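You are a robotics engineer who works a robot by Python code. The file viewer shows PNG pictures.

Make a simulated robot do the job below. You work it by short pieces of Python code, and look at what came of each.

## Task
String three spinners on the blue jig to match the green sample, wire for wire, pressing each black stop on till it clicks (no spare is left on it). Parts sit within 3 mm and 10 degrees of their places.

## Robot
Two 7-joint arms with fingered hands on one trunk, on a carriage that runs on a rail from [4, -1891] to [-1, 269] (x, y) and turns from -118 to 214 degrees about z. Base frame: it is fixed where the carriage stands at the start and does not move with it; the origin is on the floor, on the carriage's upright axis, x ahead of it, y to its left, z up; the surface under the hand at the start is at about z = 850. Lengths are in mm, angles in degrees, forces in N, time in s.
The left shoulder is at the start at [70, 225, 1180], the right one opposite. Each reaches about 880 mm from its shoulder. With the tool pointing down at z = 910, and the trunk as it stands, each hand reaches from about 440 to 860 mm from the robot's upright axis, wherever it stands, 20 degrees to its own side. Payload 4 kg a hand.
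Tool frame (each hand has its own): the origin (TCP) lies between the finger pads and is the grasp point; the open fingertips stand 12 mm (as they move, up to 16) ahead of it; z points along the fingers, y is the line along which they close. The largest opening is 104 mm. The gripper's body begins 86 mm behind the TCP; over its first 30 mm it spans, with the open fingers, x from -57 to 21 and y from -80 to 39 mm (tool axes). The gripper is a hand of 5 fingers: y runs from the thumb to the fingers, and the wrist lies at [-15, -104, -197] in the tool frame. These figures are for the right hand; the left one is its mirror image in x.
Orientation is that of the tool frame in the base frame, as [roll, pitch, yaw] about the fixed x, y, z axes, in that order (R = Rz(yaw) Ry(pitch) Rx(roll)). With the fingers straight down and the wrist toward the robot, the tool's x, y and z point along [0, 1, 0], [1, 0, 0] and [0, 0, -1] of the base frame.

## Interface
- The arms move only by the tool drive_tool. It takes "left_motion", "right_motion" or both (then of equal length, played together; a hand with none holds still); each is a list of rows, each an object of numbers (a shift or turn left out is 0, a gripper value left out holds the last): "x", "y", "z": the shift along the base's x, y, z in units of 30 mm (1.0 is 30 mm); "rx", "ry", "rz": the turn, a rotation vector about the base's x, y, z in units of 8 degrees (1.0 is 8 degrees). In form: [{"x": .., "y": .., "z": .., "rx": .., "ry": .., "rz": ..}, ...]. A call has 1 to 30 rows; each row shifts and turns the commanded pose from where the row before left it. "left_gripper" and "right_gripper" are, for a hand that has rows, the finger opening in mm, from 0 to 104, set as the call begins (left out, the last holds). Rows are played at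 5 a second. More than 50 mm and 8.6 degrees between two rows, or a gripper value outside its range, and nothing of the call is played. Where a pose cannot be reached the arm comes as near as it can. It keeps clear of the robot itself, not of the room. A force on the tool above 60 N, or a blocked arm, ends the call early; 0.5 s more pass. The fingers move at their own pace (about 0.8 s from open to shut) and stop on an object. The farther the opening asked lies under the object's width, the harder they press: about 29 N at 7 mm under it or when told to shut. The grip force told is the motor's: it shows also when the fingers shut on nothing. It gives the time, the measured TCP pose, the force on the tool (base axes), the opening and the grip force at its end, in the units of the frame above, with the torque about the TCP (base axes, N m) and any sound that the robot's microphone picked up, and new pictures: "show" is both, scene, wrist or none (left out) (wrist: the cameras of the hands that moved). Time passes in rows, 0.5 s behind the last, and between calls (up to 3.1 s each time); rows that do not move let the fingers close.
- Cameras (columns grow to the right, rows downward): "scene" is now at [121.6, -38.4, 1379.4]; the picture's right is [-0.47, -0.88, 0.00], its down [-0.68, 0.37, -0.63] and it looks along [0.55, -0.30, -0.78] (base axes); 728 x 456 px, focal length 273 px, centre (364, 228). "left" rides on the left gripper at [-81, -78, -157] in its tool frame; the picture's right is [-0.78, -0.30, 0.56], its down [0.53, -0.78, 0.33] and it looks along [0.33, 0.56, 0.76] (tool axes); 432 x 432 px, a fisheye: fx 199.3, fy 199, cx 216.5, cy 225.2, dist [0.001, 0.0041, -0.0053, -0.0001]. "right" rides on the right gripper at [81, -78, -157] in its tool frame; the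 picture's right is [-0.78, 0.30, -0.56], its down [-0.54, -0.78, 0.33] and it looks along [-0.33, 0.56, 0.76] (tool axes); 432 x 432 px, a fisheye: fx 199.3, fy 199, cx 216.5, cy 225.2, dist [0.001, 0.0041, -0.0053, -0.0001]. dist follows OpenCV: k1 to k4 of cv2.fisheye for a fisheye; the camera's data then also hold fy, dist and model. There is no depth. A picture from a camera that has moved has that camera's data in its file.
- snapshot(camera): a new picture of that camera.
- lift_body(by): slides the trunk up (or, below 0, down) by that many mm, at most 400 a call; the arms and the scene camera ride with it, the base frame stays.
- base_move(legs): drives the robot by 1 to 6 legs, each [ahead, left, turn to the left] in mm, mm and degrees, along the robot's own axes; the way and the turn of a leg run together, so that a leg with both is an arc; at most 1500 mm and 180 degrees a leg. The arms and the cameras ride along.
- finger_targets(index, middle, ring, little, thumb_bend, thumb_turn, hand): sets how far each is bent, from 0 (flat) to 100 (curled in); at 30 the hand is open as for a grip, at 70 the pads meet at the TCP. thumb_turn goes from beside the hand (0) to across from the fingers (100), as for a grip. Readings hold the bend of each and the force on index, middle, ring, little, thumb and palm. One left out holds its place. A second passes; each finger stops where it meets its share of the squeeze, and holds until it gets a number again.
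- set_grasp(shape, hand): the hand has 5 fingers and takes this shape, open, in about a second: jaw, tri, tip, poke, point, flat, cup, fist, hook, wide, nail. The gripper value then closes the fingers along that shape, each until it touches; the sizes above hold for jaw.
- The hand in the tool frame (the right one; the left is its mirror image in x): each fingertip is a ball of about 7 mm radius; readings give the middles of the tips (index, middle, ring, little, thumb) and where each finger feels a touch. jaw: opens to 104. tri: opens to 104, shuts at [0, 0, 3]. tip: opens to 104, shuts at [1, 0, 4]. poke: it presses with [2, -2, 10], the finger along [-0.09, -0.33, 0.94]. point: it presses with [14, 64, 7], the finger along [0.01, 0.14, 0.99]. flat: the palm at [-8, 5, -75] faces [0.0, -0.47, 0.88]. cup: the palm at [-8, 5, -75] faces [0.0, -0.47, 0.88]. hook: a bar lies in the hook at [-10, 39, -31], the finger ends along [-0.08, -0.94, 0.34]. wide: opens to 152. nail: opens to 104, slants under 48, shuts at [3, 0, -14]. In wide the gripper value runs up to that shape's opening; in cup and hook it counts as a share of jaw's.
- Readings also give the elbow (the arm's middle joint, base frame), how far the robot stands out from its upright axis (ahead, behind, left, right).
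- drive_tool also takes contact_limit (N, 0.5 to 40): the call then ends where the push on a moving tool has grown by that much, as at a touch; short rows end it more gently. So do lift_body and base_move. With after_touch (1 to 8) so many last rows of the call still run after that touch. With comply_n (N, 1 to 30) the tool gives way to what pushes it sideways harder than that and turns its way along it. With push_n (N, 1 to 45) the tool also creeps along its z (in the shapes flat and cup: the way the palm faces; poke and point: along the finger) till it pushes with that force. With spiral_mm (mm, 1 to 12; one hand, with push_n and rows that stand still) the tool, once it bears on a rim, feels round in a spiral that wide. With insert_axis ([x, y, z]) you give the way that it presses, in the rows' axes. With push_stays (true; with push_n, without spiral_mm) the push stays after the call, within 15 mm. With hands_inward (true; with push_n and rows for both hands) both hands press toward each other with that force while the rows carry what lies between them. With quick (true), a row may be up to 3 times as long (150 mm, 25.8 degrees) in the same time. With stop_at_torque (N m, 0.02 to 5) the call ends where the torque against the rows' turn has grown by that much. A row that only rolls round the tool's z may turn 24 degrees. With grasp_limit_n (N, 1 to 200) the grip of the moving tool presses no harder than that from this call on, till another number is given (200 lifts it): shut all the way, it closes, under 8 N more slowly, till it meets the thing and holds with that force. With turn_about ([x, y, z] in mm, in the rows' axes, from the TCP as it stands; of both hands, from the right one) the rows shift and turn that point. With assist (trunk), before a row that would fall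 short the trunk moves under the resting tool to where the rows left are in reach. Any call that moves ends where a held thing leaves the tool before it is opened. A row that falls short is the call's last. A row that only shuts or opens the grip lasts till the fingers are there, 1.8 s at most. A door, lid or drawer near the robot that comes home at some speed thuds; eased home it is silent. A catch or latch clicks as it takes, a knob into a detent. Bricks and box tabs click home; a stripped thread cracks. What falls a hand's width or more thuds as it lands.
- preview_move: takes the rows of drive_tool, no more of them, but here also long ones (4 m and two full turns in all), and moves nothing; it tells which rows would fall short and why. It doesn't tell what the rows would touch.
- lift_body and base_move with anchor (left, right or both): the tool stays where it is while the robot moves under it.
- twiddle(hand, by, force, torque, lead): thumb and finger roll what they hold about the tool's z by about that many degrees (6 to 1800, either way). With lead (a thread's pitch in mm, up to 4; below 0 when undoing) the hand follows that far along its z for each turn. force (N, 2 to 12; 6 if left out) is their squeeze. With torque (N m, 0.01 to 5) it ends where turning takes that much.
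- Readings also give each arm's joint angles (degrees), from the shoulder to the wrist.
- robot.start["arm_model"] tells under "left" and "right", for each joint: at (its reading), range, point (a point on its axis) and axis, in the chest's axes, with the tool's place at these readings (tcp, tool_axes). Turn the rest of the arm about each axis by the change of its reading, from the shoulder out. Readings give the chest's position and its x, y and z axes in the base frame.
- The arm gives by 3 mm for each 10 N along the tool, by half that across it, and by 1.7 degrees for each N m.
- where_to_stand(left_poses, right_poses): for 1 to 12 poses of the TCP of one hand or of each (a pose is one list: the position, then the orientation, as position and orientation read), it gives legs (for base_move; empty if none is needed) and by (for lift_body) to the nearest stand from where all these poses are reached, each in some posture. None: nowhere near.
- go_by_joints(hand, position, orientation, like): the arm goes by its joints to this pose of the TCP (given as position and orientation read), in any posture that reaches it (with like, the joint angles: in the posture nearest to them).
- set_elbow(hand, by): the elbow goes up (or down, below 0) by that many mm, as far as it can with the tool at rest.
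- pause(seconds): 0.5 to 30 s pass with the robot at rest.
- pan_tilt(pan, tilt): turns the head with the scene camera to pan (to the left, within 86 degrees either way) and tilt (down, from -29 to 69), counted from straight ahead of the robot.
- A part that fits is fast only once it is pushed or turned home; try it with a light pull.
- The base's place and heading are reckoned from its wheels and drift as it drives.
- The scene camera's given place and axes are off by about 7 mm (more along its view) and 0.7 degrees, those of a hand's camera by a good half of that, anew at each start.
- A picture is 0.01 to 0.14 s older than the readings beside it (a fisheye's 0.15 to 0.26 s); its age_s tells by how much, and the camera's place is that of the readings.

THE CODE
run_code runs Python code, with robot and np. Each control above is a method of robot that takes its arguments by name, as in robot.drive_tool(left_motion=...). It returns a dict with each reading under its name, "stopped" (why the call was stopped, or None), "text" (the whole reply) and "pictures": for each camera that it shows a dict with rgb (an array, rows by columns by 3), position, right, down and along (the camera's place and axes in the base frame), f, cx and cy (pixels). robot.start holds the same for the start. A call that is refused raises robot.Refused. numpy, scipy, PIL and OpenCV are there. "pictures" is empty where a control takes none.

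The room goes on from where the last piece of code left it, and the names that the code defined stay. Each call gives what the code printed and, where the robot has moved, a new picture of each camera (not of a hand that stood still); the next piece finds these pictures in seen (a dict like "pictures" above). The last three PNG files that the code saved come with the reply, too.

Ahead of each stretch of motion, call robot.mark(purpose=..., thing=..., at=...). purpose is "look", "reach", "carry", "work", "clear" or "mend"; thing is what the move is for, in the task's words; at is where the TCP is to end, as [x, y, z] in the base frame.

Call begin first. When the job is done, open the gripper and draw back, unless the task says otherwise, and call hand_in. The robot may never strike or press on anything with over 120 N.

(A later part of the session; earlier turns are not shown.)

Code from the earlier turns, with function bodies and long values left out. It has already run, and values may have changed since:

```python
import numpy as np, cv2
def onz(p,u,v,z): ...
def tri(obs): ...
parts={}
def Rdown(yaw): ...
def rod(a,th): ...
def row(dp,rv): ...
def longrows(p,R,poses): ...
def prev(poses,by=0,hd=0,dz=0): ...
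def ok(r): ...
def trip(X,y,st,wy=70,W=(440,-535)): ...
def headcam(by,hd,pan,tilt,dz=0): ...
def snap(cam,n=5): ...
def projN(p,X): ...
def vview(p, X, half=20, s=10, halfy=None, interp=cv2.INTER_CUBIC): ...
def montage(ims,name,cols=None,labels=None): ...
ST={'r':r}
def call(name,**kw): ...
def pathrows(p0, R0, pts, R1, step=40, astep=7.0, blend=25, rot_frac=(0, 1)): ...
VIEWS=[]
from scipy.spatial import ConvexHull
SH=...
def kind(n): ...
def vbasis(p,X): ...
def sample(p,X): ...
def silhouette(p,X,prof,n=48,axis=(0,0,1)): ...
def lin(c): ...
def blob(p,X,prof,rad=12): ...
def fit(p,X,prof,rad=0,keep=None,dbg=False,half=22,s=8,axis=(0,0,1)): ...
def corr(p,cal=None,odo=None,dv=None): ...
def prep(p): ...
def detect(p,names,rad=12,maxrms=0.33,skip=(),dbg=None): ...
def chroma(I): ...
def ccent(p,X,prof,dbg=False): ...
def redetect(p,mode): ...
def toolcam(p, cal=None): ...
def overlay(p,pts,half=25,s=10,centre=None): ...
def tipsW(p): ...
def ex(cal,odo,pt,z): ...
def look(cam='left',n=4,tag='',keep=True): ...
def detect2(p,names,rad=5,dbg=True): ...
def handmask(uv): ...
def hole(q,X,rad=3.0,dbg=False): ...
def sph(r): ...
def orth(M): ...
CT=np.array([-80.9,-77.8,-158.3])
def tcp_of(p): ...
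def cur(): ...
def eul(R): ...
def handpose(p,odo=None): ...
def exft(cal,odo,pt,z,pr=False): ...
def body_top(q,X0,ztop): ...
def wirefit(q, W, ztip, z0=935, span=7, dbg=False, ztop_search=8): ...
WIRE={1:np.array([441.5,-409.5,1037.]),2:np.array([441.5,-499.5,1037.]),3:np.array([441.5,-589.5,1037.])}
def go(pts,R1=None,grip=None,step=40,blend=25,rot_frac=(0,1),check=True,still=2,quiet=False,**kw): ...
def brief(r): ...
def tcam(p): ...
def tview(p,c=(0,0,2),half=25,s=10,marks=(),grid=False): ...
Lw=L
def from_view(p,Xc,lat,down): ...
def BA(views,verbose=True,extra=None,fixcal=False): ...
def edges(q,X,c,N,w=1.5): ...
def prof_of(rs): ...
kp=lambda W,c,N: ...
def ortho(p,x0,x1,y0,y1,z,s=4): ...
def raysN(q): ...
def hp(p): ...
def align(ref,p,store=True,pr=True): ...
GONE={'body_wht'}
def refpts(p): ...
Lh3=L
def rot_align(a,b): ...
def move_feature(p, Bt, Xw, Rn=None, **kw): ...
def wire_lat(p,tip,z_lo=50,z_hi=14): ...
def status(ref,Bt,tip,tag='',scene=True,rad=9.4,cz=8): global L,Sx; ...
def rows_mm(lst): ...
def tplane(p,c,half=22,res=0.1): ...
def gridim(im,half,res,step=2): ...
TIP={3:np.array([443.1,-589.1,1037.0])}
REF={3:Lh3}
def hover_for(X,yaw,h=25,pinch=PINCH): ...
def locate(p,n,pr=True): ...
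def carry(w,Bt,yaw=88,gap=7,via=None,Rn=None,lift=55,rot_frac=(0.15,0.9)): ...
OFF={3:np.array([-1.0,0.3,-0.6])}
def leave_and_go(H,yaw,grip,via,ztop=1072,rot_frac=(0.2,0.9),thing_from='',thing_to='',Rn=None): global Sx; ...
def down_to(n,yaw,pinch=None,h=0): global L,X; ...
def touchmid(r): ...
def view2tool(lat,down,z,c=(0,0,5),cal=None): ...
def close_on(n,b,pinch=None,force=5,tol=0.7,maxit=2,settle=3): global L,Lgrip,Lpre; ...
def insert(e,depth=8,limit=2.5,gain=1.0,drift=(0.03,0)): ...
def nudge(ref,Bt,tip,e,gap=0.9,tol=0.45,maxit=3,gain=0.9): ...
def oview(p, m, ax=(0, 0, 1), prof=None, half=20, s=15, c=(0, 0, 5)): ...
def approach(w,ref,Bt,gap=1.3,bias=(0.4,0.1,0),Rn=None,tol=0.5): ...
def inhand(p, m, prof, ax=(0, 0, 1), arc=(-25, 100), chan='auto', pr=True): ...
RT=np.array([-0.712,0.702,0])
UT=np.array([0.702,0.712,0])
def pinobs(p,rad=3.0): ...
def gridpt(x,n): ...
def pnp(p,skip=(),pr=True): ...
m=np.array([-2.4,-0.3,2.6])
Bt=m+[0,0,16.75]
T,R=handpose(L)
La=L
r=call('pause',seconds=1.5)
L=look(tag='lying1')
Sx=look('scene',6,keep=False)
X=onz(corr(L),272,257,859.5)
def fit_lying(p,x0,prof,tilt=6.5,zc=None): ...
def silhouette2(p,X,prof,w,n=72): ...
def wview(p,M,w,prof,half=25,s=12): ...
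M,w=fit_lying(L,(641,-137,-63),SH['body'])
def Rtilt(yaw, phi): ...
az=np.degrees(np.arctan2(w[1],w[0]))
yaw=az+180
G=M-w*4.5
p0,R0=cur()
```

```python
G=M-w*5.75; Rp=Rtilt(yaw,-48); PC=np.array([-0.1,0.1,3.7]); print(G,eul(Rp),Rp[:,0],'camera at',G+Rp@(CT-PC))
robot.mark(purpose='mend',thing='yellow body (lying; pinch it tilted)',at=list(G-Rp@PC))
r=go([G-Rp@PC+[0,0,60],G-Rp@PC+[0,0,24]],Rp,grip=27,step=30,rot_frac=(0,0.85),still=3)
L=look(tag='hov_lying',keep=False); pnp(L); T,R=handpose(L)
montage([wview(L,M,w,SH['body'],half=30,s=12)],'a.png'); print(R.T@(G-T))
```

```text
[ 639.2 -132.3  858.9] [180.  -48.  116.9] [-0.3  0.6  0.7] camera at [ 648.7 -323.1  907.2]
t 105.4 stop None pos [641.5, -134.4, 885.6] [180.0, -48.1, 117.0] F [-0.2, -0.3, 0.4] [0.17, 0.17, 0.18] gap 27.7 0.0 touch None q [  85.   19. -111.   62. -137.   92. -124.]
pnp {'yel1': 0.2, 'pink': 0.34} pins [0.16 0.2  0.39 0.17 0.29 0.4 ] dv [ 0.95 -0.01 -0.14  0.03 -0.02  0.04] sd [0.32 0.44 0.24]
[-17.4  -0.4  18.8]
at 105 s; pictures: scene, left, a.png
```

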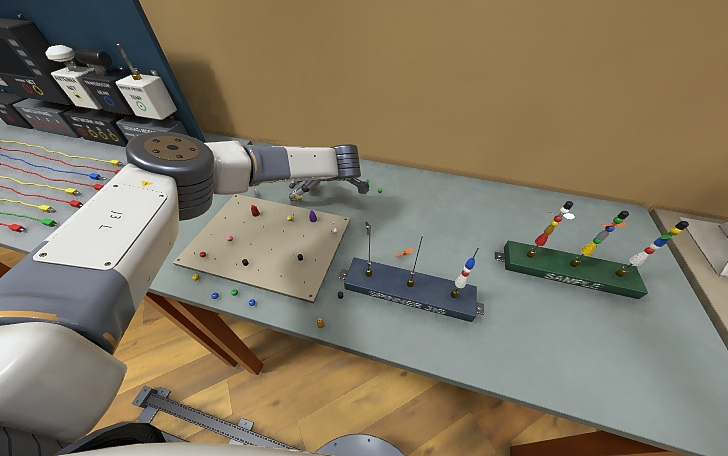

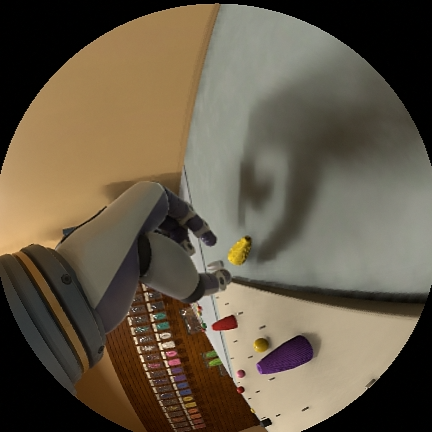

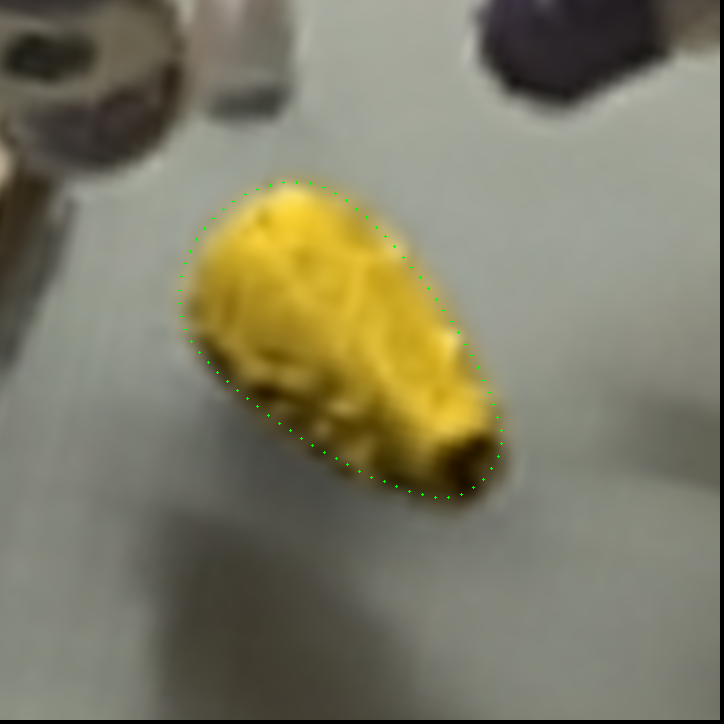

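```python
G[2]-=0.2; Lhl=L
r=move_feature(L,PC,G,Rp,step=8,contact_limit=3,still=3)
L=look(tag='at_lying',keep=False); pnp(L); T,R=handpose(L); print('grip point - pinch (world)',G-(T+R@PC),'tool',R.T@(G-T))
montage([wview(L,M,w,SH['body'],half=30,s=12)],'a.png')
```

```text
shift [-0.29, -0.53, -23.15]
t 107.2 stop None pos [640.1, -134.9, 862.4] [-180.0, -48.0, 117.0] F [0.0, -0.4, 0.8] [0.03, 0.03, 0.04] gap 27.7 0.1 touch None q [  83.   18. -111.   60. -138.   90. -123.]
pnp {'yel1': 0.39, 'red2': 1.11} pins [0.16 0.54] dv [ 1.79  0.45 -0.26 -0.03 -0.05 -0.  ] sd [0.39 0.66 0.24]
grip point - pinch (world) [-0.4 -0.8 -0. ] tool [-0.5 -0.6  3.3]
at 107 s; pictures: scene, left, a.png
```

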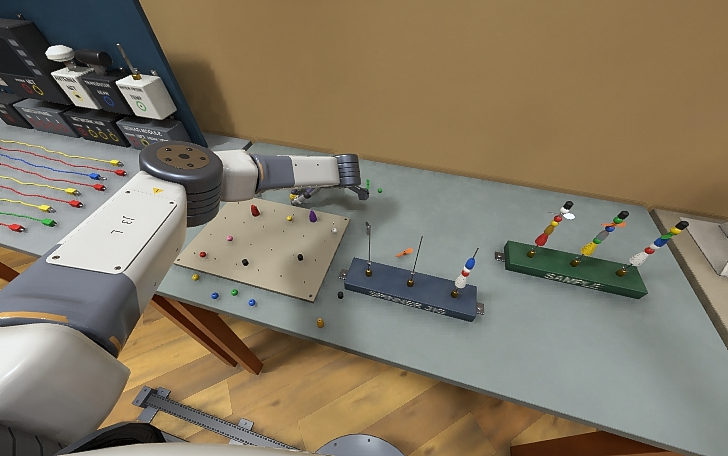

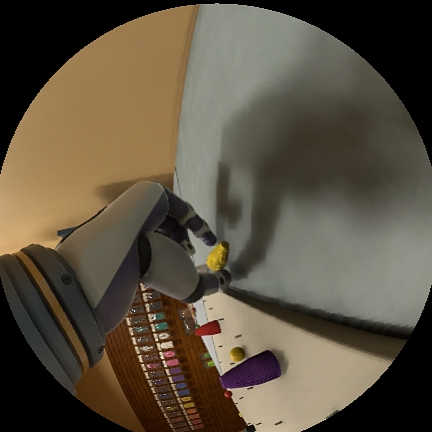

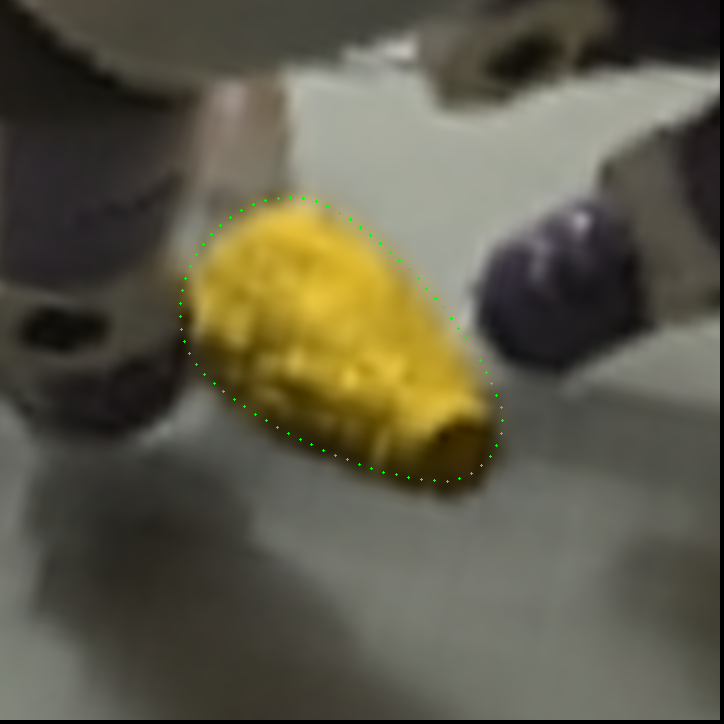

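```python
Lpre=L
r=call('drive_tool',left_motion=rows_mm([(-0.5,-0.3,-0.6)]+[(0,0,0)]*6),left_gripper=0,grasp_limit_n=6); brief(r); print(r['left_fingertips'])
L=Lgrip=look(tag='grip_lying',keep=False); pnp(L); T,R=handpose(L); print('grip point tool',R.T@(G-T))
montage([wview(L,M,w,SH['body'],half=30,s=12)],'a.png')
```

```text
t 109.2 stop None pos [639.0, -135.8, 862.3] [-180.0, -48.0, 117.0] F [-0.8, 0.4, 0.2] [-0.19, -0.03, 0.46] gap 12.4 6.0 touch [[-1.0, 8.2, 4.5], None, None, None, [-0.8, -10.0, 4.8]] q [  83.   18. -111.   60. -138.   90. -123.]
[[-1.6, 12.7, 3.0], [7.8, -2.1, -56.2], [23.5, -6.6, -64.1], [36.3, -7.9, -68.8], [0.2, -15.0, 2.4]]
pnp {'yel1': 0.34, 'red2': 0.85} pins [0.43 0.82] dv [-0.29  0.36  0.48 -0.03 -0.04 -0.  ] sd [0.4  0.66 0.25]
grip point tool [0.5 0.4 3.7]
at 109 s; pictures: scene, left, a.png
```

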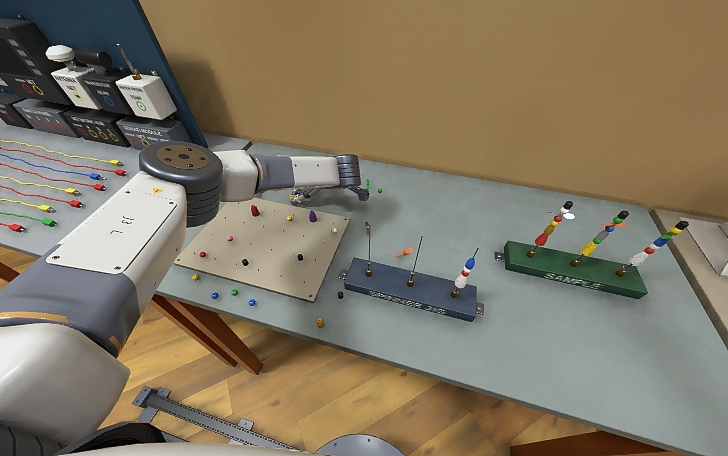

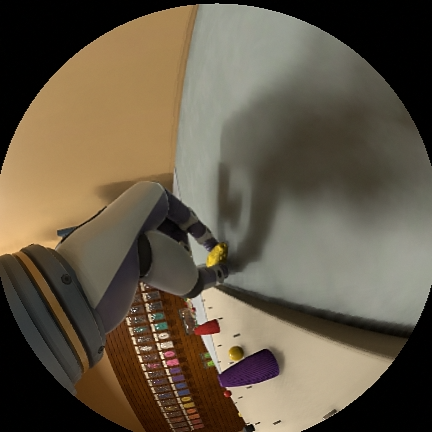

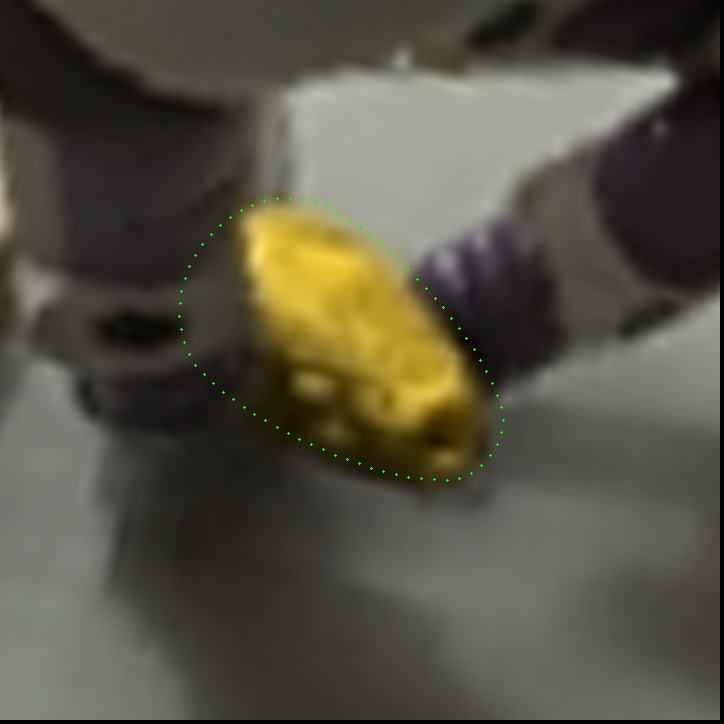

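```python
Rr=Rtilt(yaw,45); D_=np.array([685,-215,861.0])
robot.mark(purpose='mend',thing='yellow body (stand it up)',at=list(D_-Rr@PC))
p0,R0=cur()
r=go([p0+[0,0,22],D_-Rr@PC+[0,0,22]],Rr,step=15,blend=12,rot_frac=(0.15,1),still=3); print(r['left_fingertips'])
L=look(tag='upright',keep=False); pnp(L); T,R=handpose(L); Sx=look('scene',6,keep=False)
wt=Rp.T@np.array([np.cos(np.radians(az))*0.989,np.sin(np.radians(az))*0.989,-0.148]); w2=R@wt; M2=T+R@np.array([0.2,-0.7,4.2])+w2*5.75; print(w2,M2)
montage([wview(L,M2,w2,SH['body'],half=30,s=10),wview(Sx,M2,w2,SH['body'],half=100,s=4)],'a.png')
```

```text
t 113.3 stop None pos [683.1, -213.0, 887.5] [179.6, 44.8, 116.9] F [-0.3, 0.5, -0.8] [0.07, -0.29, -0.13] gap 12.5 2.7 touch [[-0.6, 8.1, 5.2], None, None, None, [-1.8, -8.9, 5.9]] q [  66.   49.  -81.   82. -124.   25.  -98.]
[[0.3, 13.2, 3.3], [8.1, -2.6, -54.6], [25.3, -5.9, -62.1], [35.8, -7.1, -67.2], [0.2, -15.0, 2.4]]
pnp {'yel1': 0.05, 'grn1': 0.36} pins [0.77 0.53] dv [ 0.91  1.59 -0.34  0.01  0.01  0.06] sd [0.16 0.19 0.32]
[ 0.  -0.1  1. ] [ 684.6 -215.5  891.2]
at 113 s; pictures: scene, left, a.png
```

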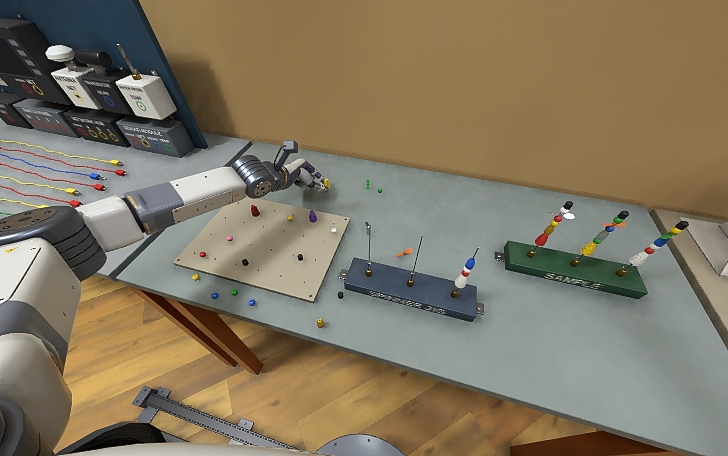

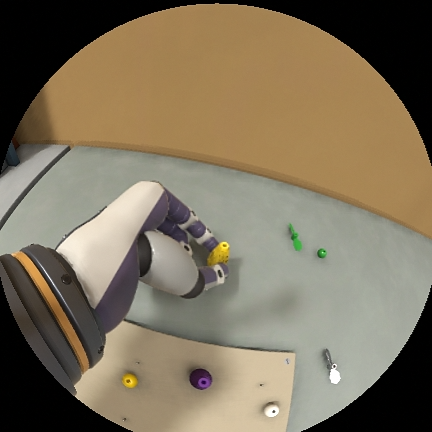

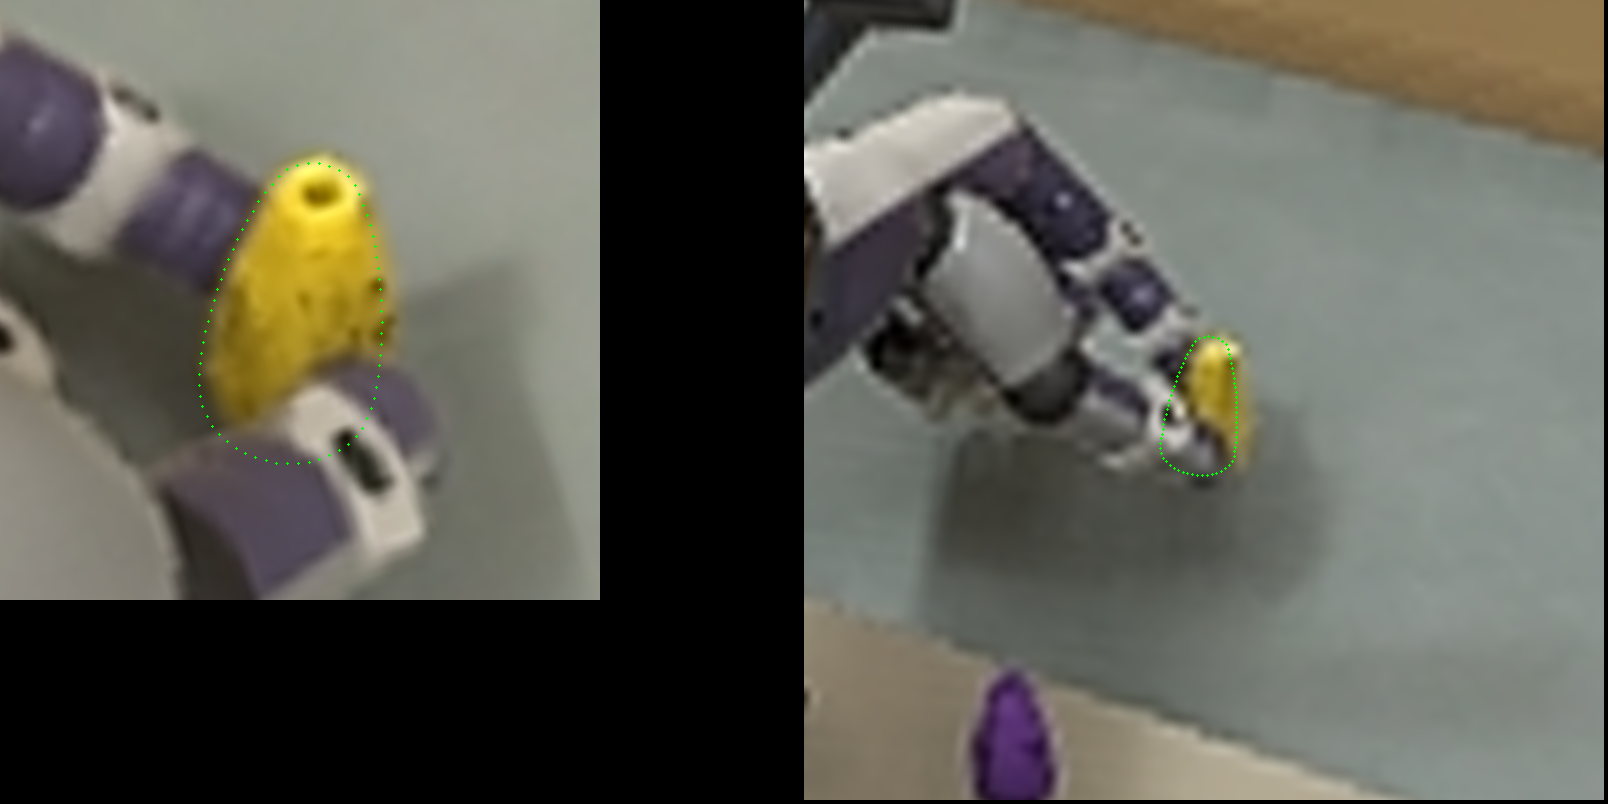

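```python
r=call('drive_tool',left_motion=rows_mm([(0,0,-4),(0,0,-5),(0,0,-5),(0,0,-4),(0,0,-2.5)]+[(0,0,-1.2)]*6+[(0,0,0)]),contact_limit=1.5); brief(r); print(r['left_fingertips'])
L=look(tag='setdown',keep=False); pnp(L); T,R=handpose(L); Sx=look('scene',6,keep=False)
w2=R@wt; M2=T+R@np.array([-0.5,-0.7,5.2])+w2*5.75; print(w2,M2)
montage([wview(L,M2,w2,SH['body'],half=30,s=10),wview(Sx,M2,w2,SH['body'],half=100,s=4)],'a.png')
```

```text
t 116.2 stop stopped in row 12 (left hand): the force on the tool changed by as much as was asked; the commanded pose now lies on the row's line, as far along as the tool got pos [682.9, -211.9, 862.4] [179.6, 44.7, 116.9] F [-0.2, -0.7, 0.0] None gap 12.4 3.7 touch [[-1.7, 8.3, 6.7], None, None, None, [-1.6, -9.5, 5.0]] q [  64.   48.  -81.   79. -126.   22.  -98.]
  >> stopped in row 12 (left hand): the force on the tool changed by as much as was asked; the commanded pose now lies on the row's line, as far along as the tool got
[[0.3, 13.2, 3.3], [8.1, -2.6, -54.6], [25.3, -5.9, -62.1], [35.8, -7.1, -67.2], [0.2, -15.0, 2.4]]
pnp {'yel1': 0.21, 'grn1': 0.05} pins [0.39 0.37] dv [ 0.29  1.59  0.63 -0.    0.02 -0.01] sd [0.14 0.15 0.26]
[ 0.  -0.1  1. ] [ 684.5 -216.3  865. ]
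at 116 s; pictures: scene, left, a.png
```

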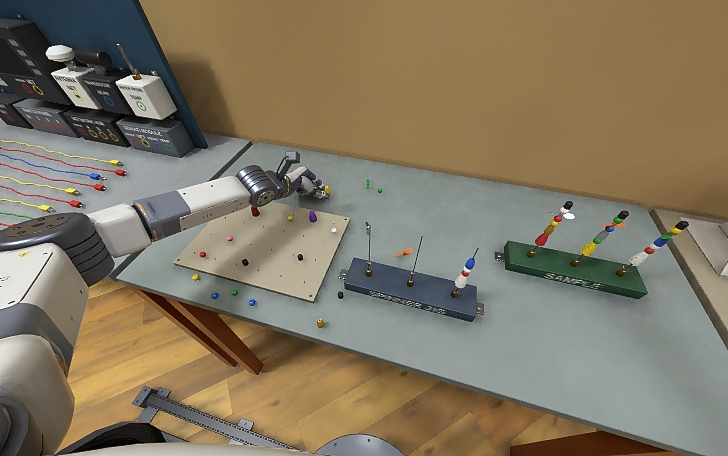

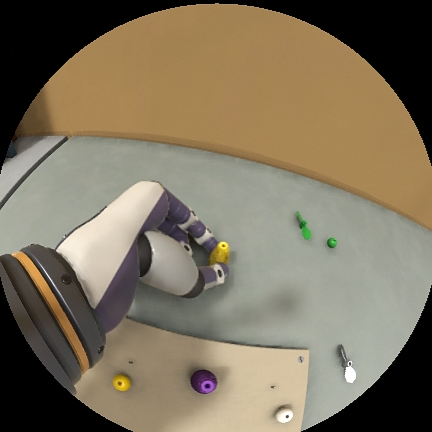

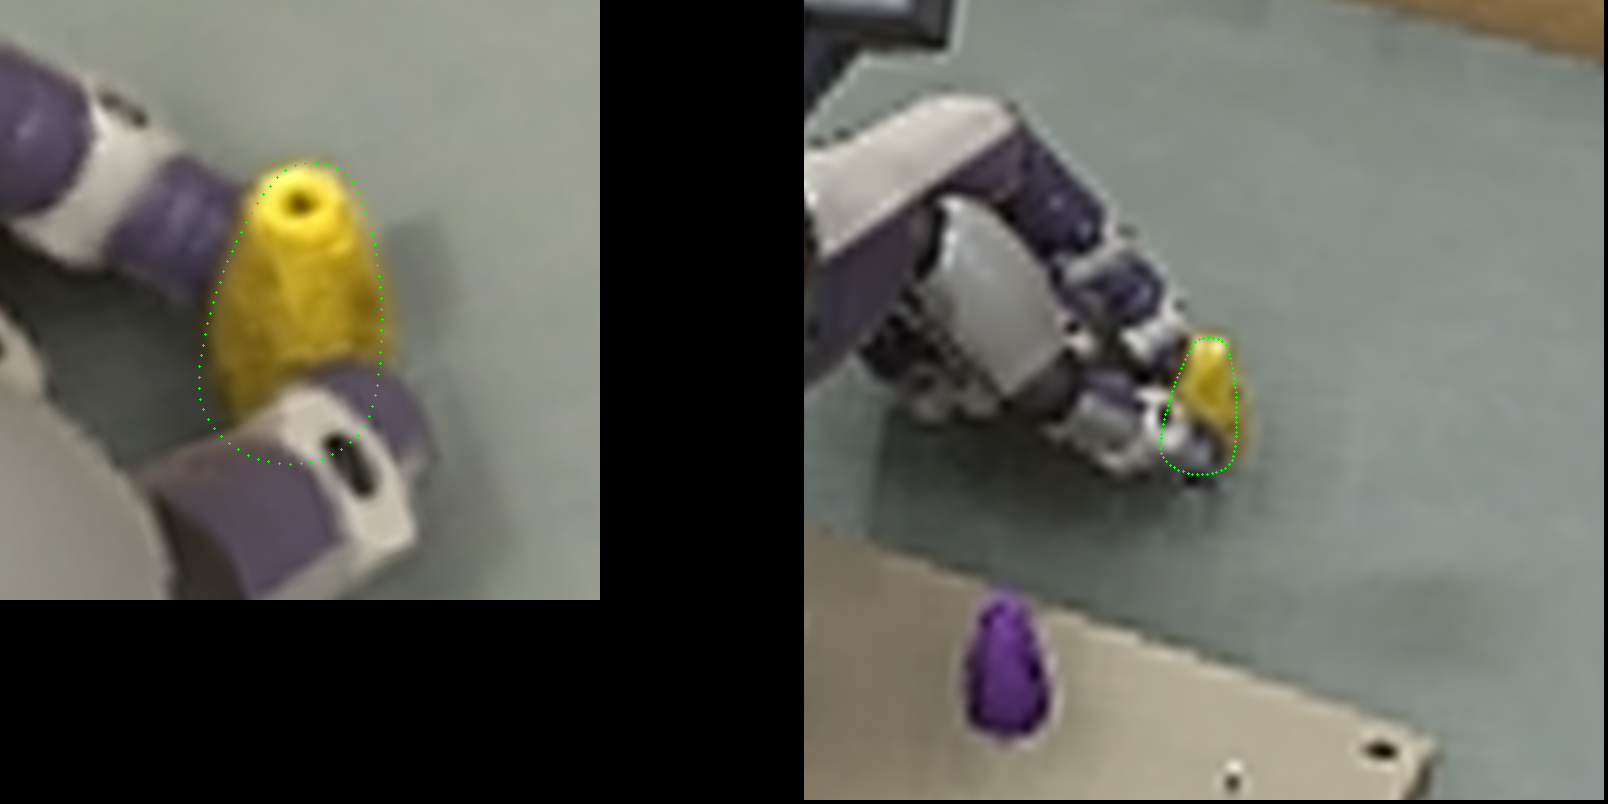

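```python
Xb=np.array([685.3,-217.0,866.75]); parts['body_yel']=Xb; GONE.discard('body_yel')
r=call('drive_tool',left_motion=[dict(x=0)],left_gripper=34); brief(r)
p0,R0=cur(); H=hover_for(Xb,112,h=45,pinch=np.array([0,0,0.]))
robot.mark(purpose='mend',thing='yellow body (grip anew)',at=list(H-[0,0,45]))
r=go([p0+[0,0,25],H],112,step=20,blend=12,rot_frac=(0.1,1),still=0)
r=call('set_grasp',shape='tri',hand='left'); print(r['left_fingertips'])
L=look(tag='hov_yb2'); pnp(L); T,R=handpose(L); q=corr(L)
h=hole(q,Xb+[0,0,16],4); Xh=onz(q,*h['uv'],883.0); print(Xh,R.T@(Xh-T))
b=R.T@(np.array([Xh[0],Xh[1],866.75])-T)
montage([oview(L,b,prof=SH['body'],c=b,half=25,s=12)],'a.png')
```

```text
t 117.7 stop None pos [683.1, -212.1, 862.4] [179.6, 44.8, 116.9] F [-0.1, 0.0, 0.2] [0.21, -0.14, 0.19] gap 33.2 0.1 touch None q [  64.   48.  -81.   79. -126.   22.  -98.]
t 120.0 stop None pos [684.8, -216.2, 912.9] [179.9, 0.2, 111.9] F [0.5, 1.0, 0.6] None gap 33.2 0.0 touch None q [  84.   34.  -92.   76. -128.   66. -113.]
[[-8.1, 57.1, 3.0], [8.8, 56.6, 6.1], [24.5, -7.7, -56.2], [36.4, -7.8, -61.6], [0.4, -59.3, 2.1]]
pnp {'yel1': 0.17, 'pink': 0.22, 'grn1': 0.19} pins [0.22 0.27 0.14 0.2  0.33 0.19] dv [ 0.27  1.37 -0.1   0.   -0.01  0.08] sd [0.17 0.2  0.23]
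[ 684.8 -218.2  883. ] [-1.9 -2.  29.1]
at 121 s; pictures: scene, left, a.png
```

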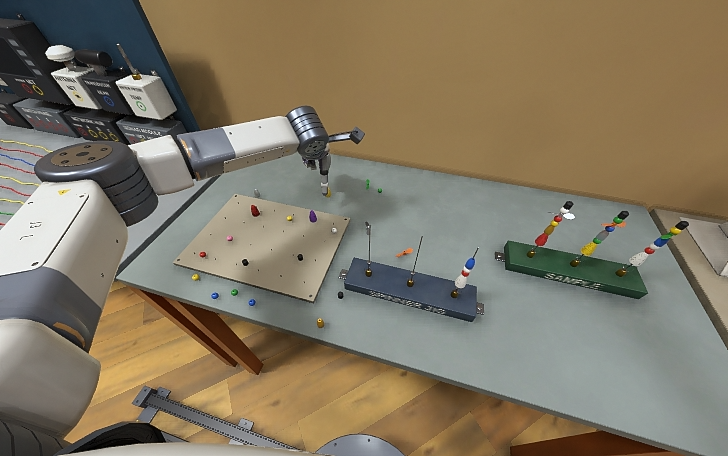

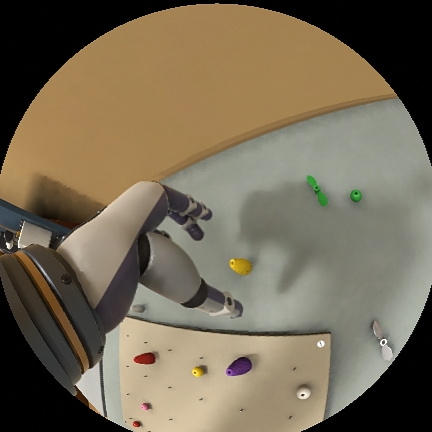

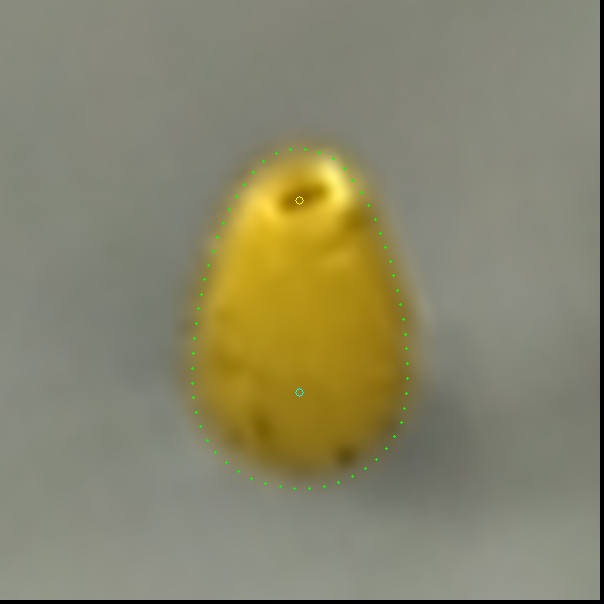

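```python
Lprops=L
parts['body_yel']=np.array([685.15,-217.4,866.75]); PTRI=np.array([0.5,1.2,0.0])
r=move_feature(L,PTRI,parts['body_yel'],Rdown(112),step=9,contact_limit=3,grip=30); print(r['left_fingertips'])
L=look(tag='at_yb2'); pnp(L); T,R=handpose(L); b=R.T@(parts['body_yel']-T); print(b)
inhand(L,b,SH['body'],arc=(-25,205))
montage([oview(L,b,prof=SH['body'],half=25,s=12)],'a.png')
```

```text
shift [-1.56, -2.69, -45.34]
t 123.4 stop None pos [683.3, -219.6, 867.4] [-179.8, -0.1, 111.9] F [0.1, 0.7, 0.3] [0.35, -0.26, 0.2] gap 29.0 0.1 touch None q [  80.   32.  -93.   74. -131.   63. -111.]
[[-9.4, 21.7, 3.8], [8.9, 22.3, 3.7], [25.3, -7.0, -54.8], [36.8, -8.4, -61.2], [0.2, -23.5, 2.6]]
pnp {'yel1': 0.18, 'grn1': 0.12} pins [0.26 0.06 0.3  0.46 0.41 0.31 0.21] dv [ 0.1  -0.77  1.01 -0.05 -0.01  0.02] sd [0.15 0.16 0.19]
[1.2 1.8 0. ]
in-hand shift lat 0.23 down -0.16 rms 0.17
at 123 s; pictures: scene, left, a.png
```

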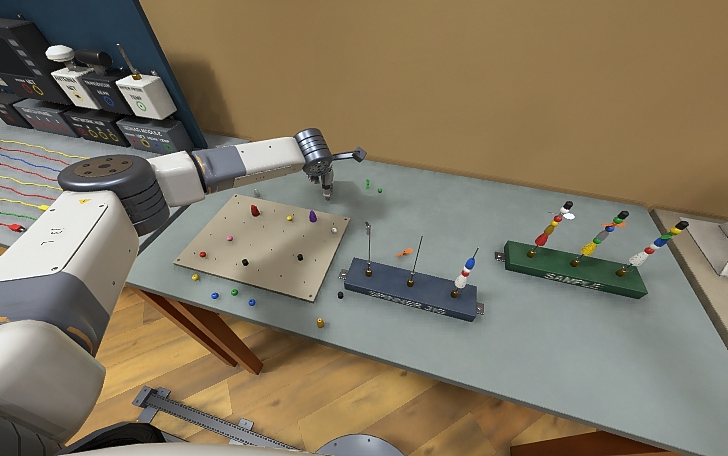

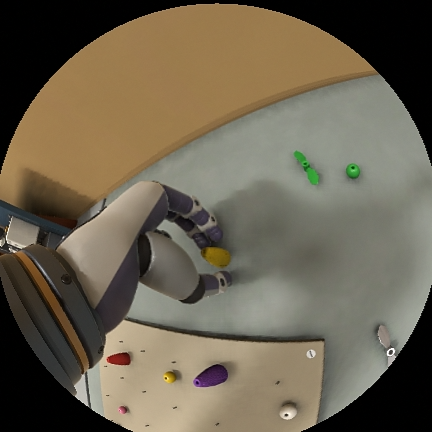

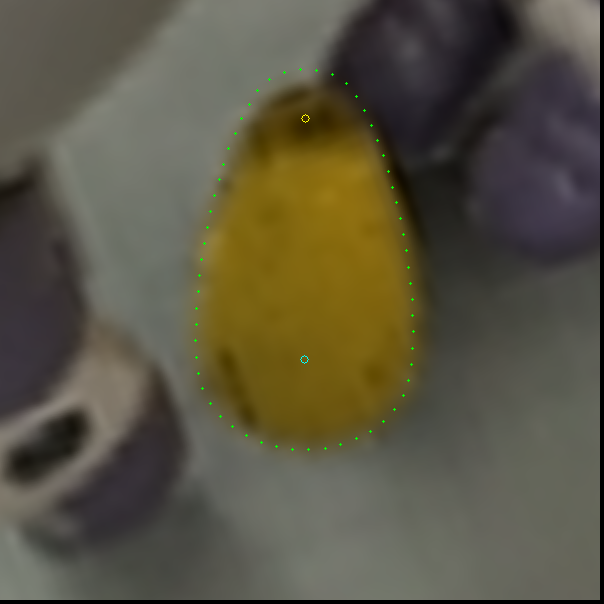

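```python
b,c=close_on('body_yel',b,PTRI,force=7,tol=1.5,settle=6); print(ST['r']['left_finger forces'])
s1=inhand(L,b,SH['body'],arc=(5,100)); s1=inhand(L,b,SH['body'],arc=(5,100),chan='chroma')
montage([oview(Lpre,b,prof=SH['body'],half=22,s=14),oview(L,b,prof=SH['body'],half=22,s=14)],'a.png')
```

```text
t 125.4 stop None pos [683.1, -219.6, 867.5] [-179.8, -0.1, 111.9] F [-0.1, 0.4, 0.4] [0.08, -0.23, 0.26] gap 9.8 7.2 touch [[-6.4, 7.5, 5.2], [5.4, 7.7, 4.1], None, None, [-1.9, -6.1, 4.1]] q [  80.   32.  -93.   74. -131.   63. -111.]
[[-9.1, 12.0, 3.8], [8.5, 10.7, 2.7], [24.8, -6.9, -62.5], [35.5, -8.4, -68.2], [-0.3, -10.9, 3.3]]
old place in tool [1.12, 1.81, 0.12]
touch mid [-4.2  0.7  4.7]
[3.5, 2.5, 0.0, 0.0, 5.9, 0.0]
in-hand shift lat 0.26 down -0.27 rms 0.07
in-hand shift lat 0.41 down -0.31 rms 0.06
at 125 s; pictures: scene, left, a.png
```

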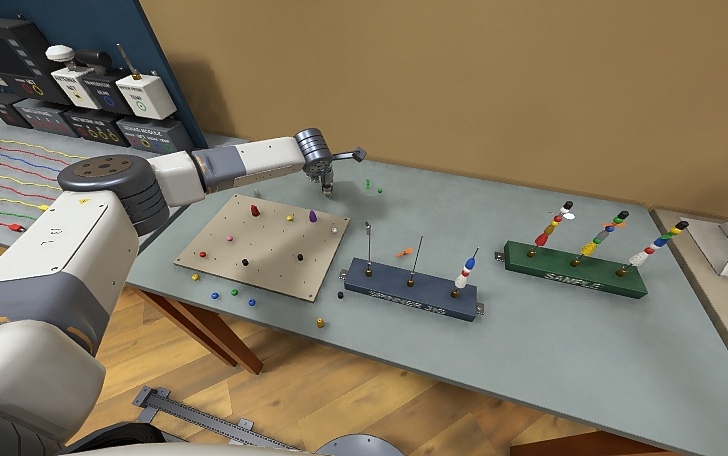

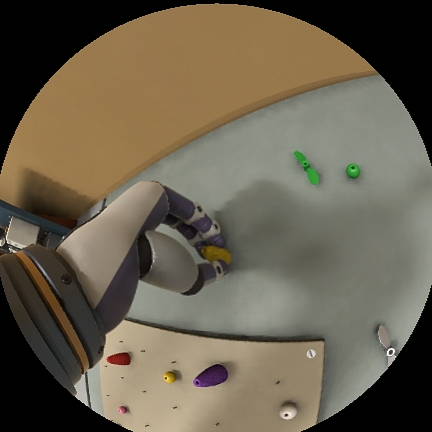

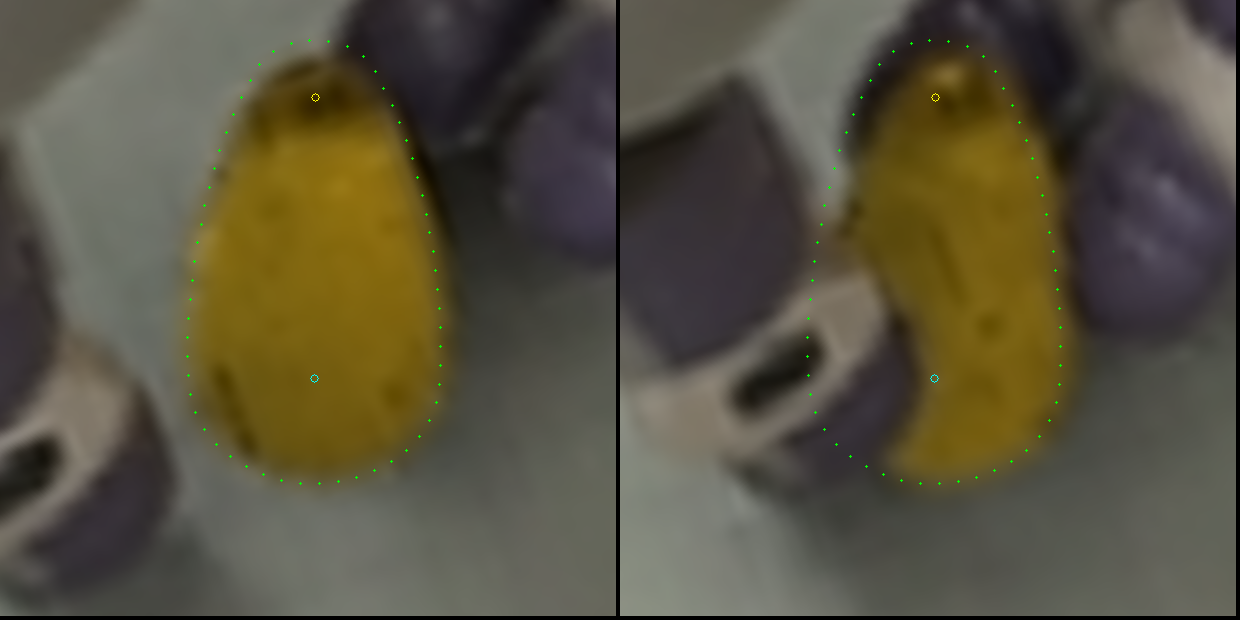

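```python
GONE.add('body_yel'); VIEWS[:]=[p for p in VIEWS if p['tag']!='hov_w2']
m=np.array([1.1,2.2,0.12]); Bt=m+[0,0,16.75]
def carry(w,Bt,yaw=88,gap=7,via=None,Rn=None,lift=55,rot_frac=(0.15,0.9),step=38):
    p0,R0=cur(); Rn=Rdown(yaw) if Rn is None else Rn; H=TIP[w]+[0,0,gap]-Rn@np.array(Bt)+OFF.get(w,0)
    pts=[p0+[0,0,lift]]+(via if via is not None else [(470,-345,1085)])+[H+[0,8,22],H]
    rows=pathrows(p0,R0,pts,Rn,step,blend=45,rot_frac=rot_frac)
    f=rows[0]; rows=[{k:v*a for k,v in f.items()} for a in (0.3,0.7)]+rows[1:]
    s=robot.preview_move(left_motion=rows).get('left hand would fall short')
    if s: raise RuntimeError(s)
    r=call('drive_tool',left_motion=rows+[dict(x=0)]*3); brief(r)
    if r['stopped']: raise RuntimeError('stopped')
    return r
robot.mark(purpose='carry',thing='yellow body',at=list(TIP[2]+[0,0,24]))
r=carry(2,Bt,gap=25,via=[(540,-390,1090)],lift=70); print(r['left_fingertips'],r['left_finger forces'])
L=Lh2=look(tag='hov_w2'); pnp(L); T,R=handpose(L); print(T, 'hole-tip',T+R@Bt-TIP[2])
d1=align(Lh3,L,store=False); d2=align(Lw,L,store=False)
inhand(L,m,SH['body'],arc=(5,100)); inhand(L,m,SH['body'],arc=(5,100),chan='chroma')
montage([oview(L,m,prof=SH['body'],half=22,s=14),overlay(L,[(TIP[2],0.3),(TIP[2]-[0,0,20],0.3)],16,19,centre=TIP[2]-[0,0,5]),overlay(L,[(TIP[3],0.3),(TIP[3]-[0,0,10],0.3)],16,19,centre=TIP[3]-[0,0,5]),overlay(L,[(TIP[1],0.3),(TIP[1]-[0,0,20],0.3)],16,19,centre=TIP[1]-[0,0,5])],'a.png',2)
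```

```text
t 129.4 stop None pos [436.6, -501.8, 1079.5] [-180.0, -0.1, 88.1] F [-0.5, -1.1, -0.2] [-0.31, -0.52, -0.21] gap 8.3 6.9 touch [[-7.0, 7.5, 4.3], [5.8, 6.1, 4.6], None, None, [-0.6, -7.2, 4.4]] q [ 102.   16.  -82.  119. -111.   96.  -88.]
[[-9.4, 11.1, 4.0], [8.9, 10.3, 3.5], [24.5, -3.8, -66.4], [37.2, -5.1, -71.4], [0.9, -11.9, 2.8]] [3.5, 2.7, 0.0, 0.0, 5.5, 0.0]
pnp {'yel2': 0.18, 'red2': 0.14, 'pink': 0.35, 'grn2': 0.1, 'blu1': 0.08, 'blu2': 0.15, 'stop1': 0.22, 'stop2': 0.09, 'stop3': 0.26} pins [] dv [ 0.79  1.04 -0.76 -0.01 -0.04  0.02] sd [0.41 0.51 0.5 ]
[ 437.2 -501.2 1080.2] hole-tip [-2.5 -0.7 26.3]
align 16723 cc 0.84 [ 1.55  0.65 -0.28 -0.09 -0.1   0.13] sd [0.07 0.1  0.06 0.01 0.01 0.01]
align 13068 cc 0.85 [ 1.19  1.19 -0.97  0.09 -0.16  0.07] sd [0.08 0.13 0.12 0.02 0.01 0.01]
in-hand shift lat 0.10 down 0.16 rms 0.13
in-hand shift lat 0.24 down 0.09 rms 0.04
at 129 s; pictures: scene, left, a.png
```

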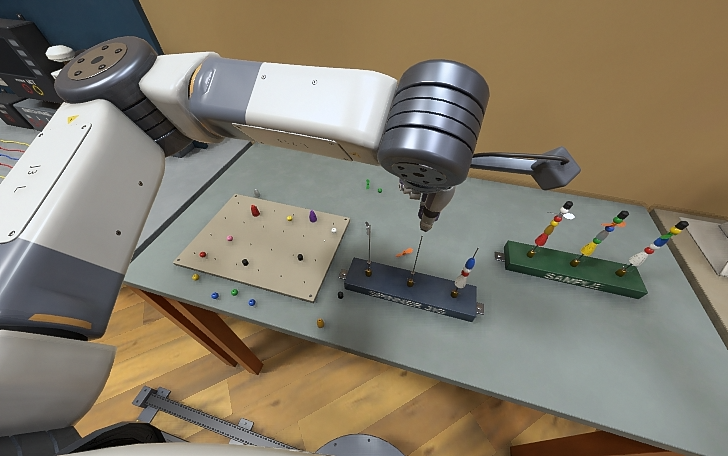

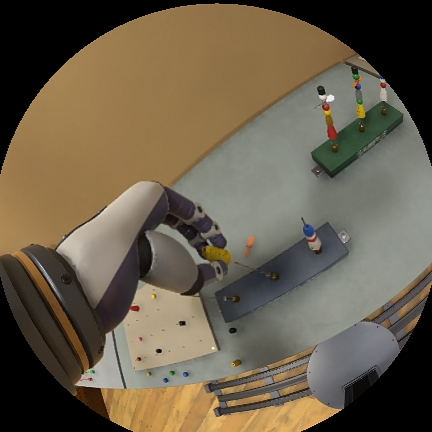

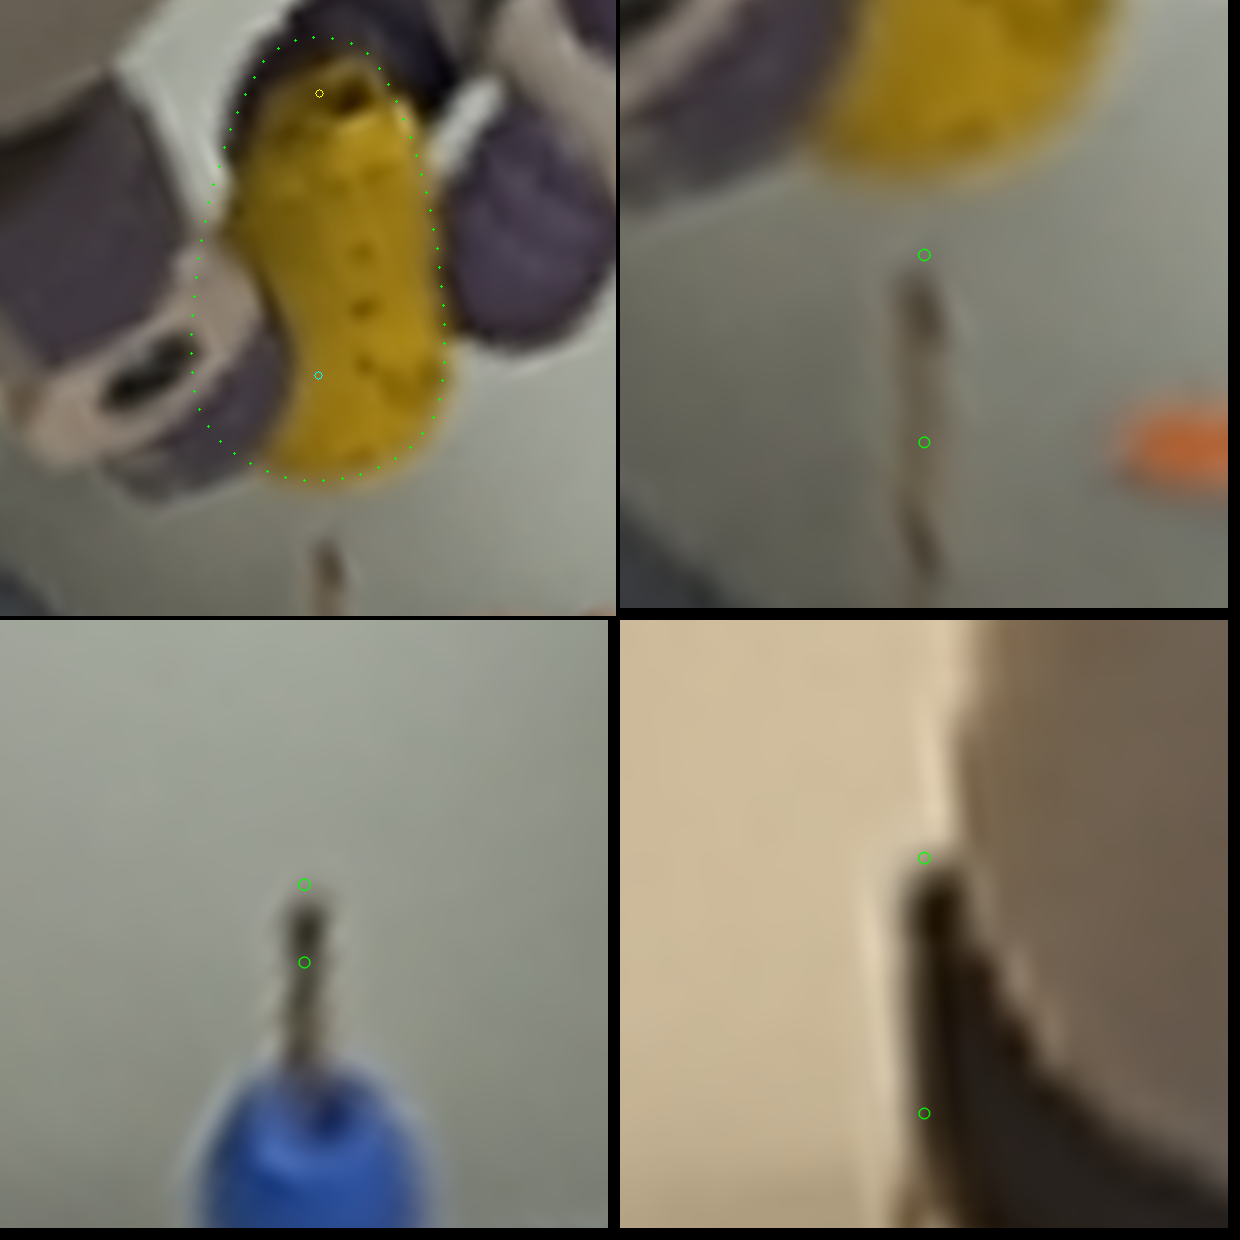

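```python
TIP[2]=TIP[2]+[-0.1,0.11,0]; REF[2]=Lh2
Bt=m+[0,0,16.75]+0.1*RT-0.15*UT; ax=np.array([0,0,-33.5])+1.2*RT
Rn=rot_align(R@ax,np.array([0,0,1.]))@R
r=move_feature(L,Bt,TIP[2]+[0.3,0,3.0],Rn,step=12,still=3)
e=status(Lh2,Bt,TIP[2],rad=9.4,cz=3); Lnear2=L
inhand(L,m,SH['body'],arc=(5,100),chan='chroma')
```

```text
shift [2.34, 1.39, -23.38]
t 130.4 stop None pos [439.6, -499.0, 1057.4] [178.7, 1.4, 88.0] F [-0.3, -1.1, 0.0] [0.03, 0.17, -0.35] gap 8.2 6.9 touch [[-6.9, 7.2, 4.8], [6.4, 6.2, 5.4], None, None, [-0.7, -7.1, 4.3]] q [ 100.   18.  -85.  122. -116.   94.  -86.]
align 17353 cc 0.90 [-0.46 -1.37 -0.5   0.01  0.   -0.09] sd [0.04 0.06 0.04 0.01 0.01 0.01]
hole-tip (world) [-0.15, -0.17, 2.91] eul [178.7   1.4  88. ]
in-hand shift lat -0.15 down 0.24 rms 0.05
at 130 s; pictures: scene, left, b.png
```

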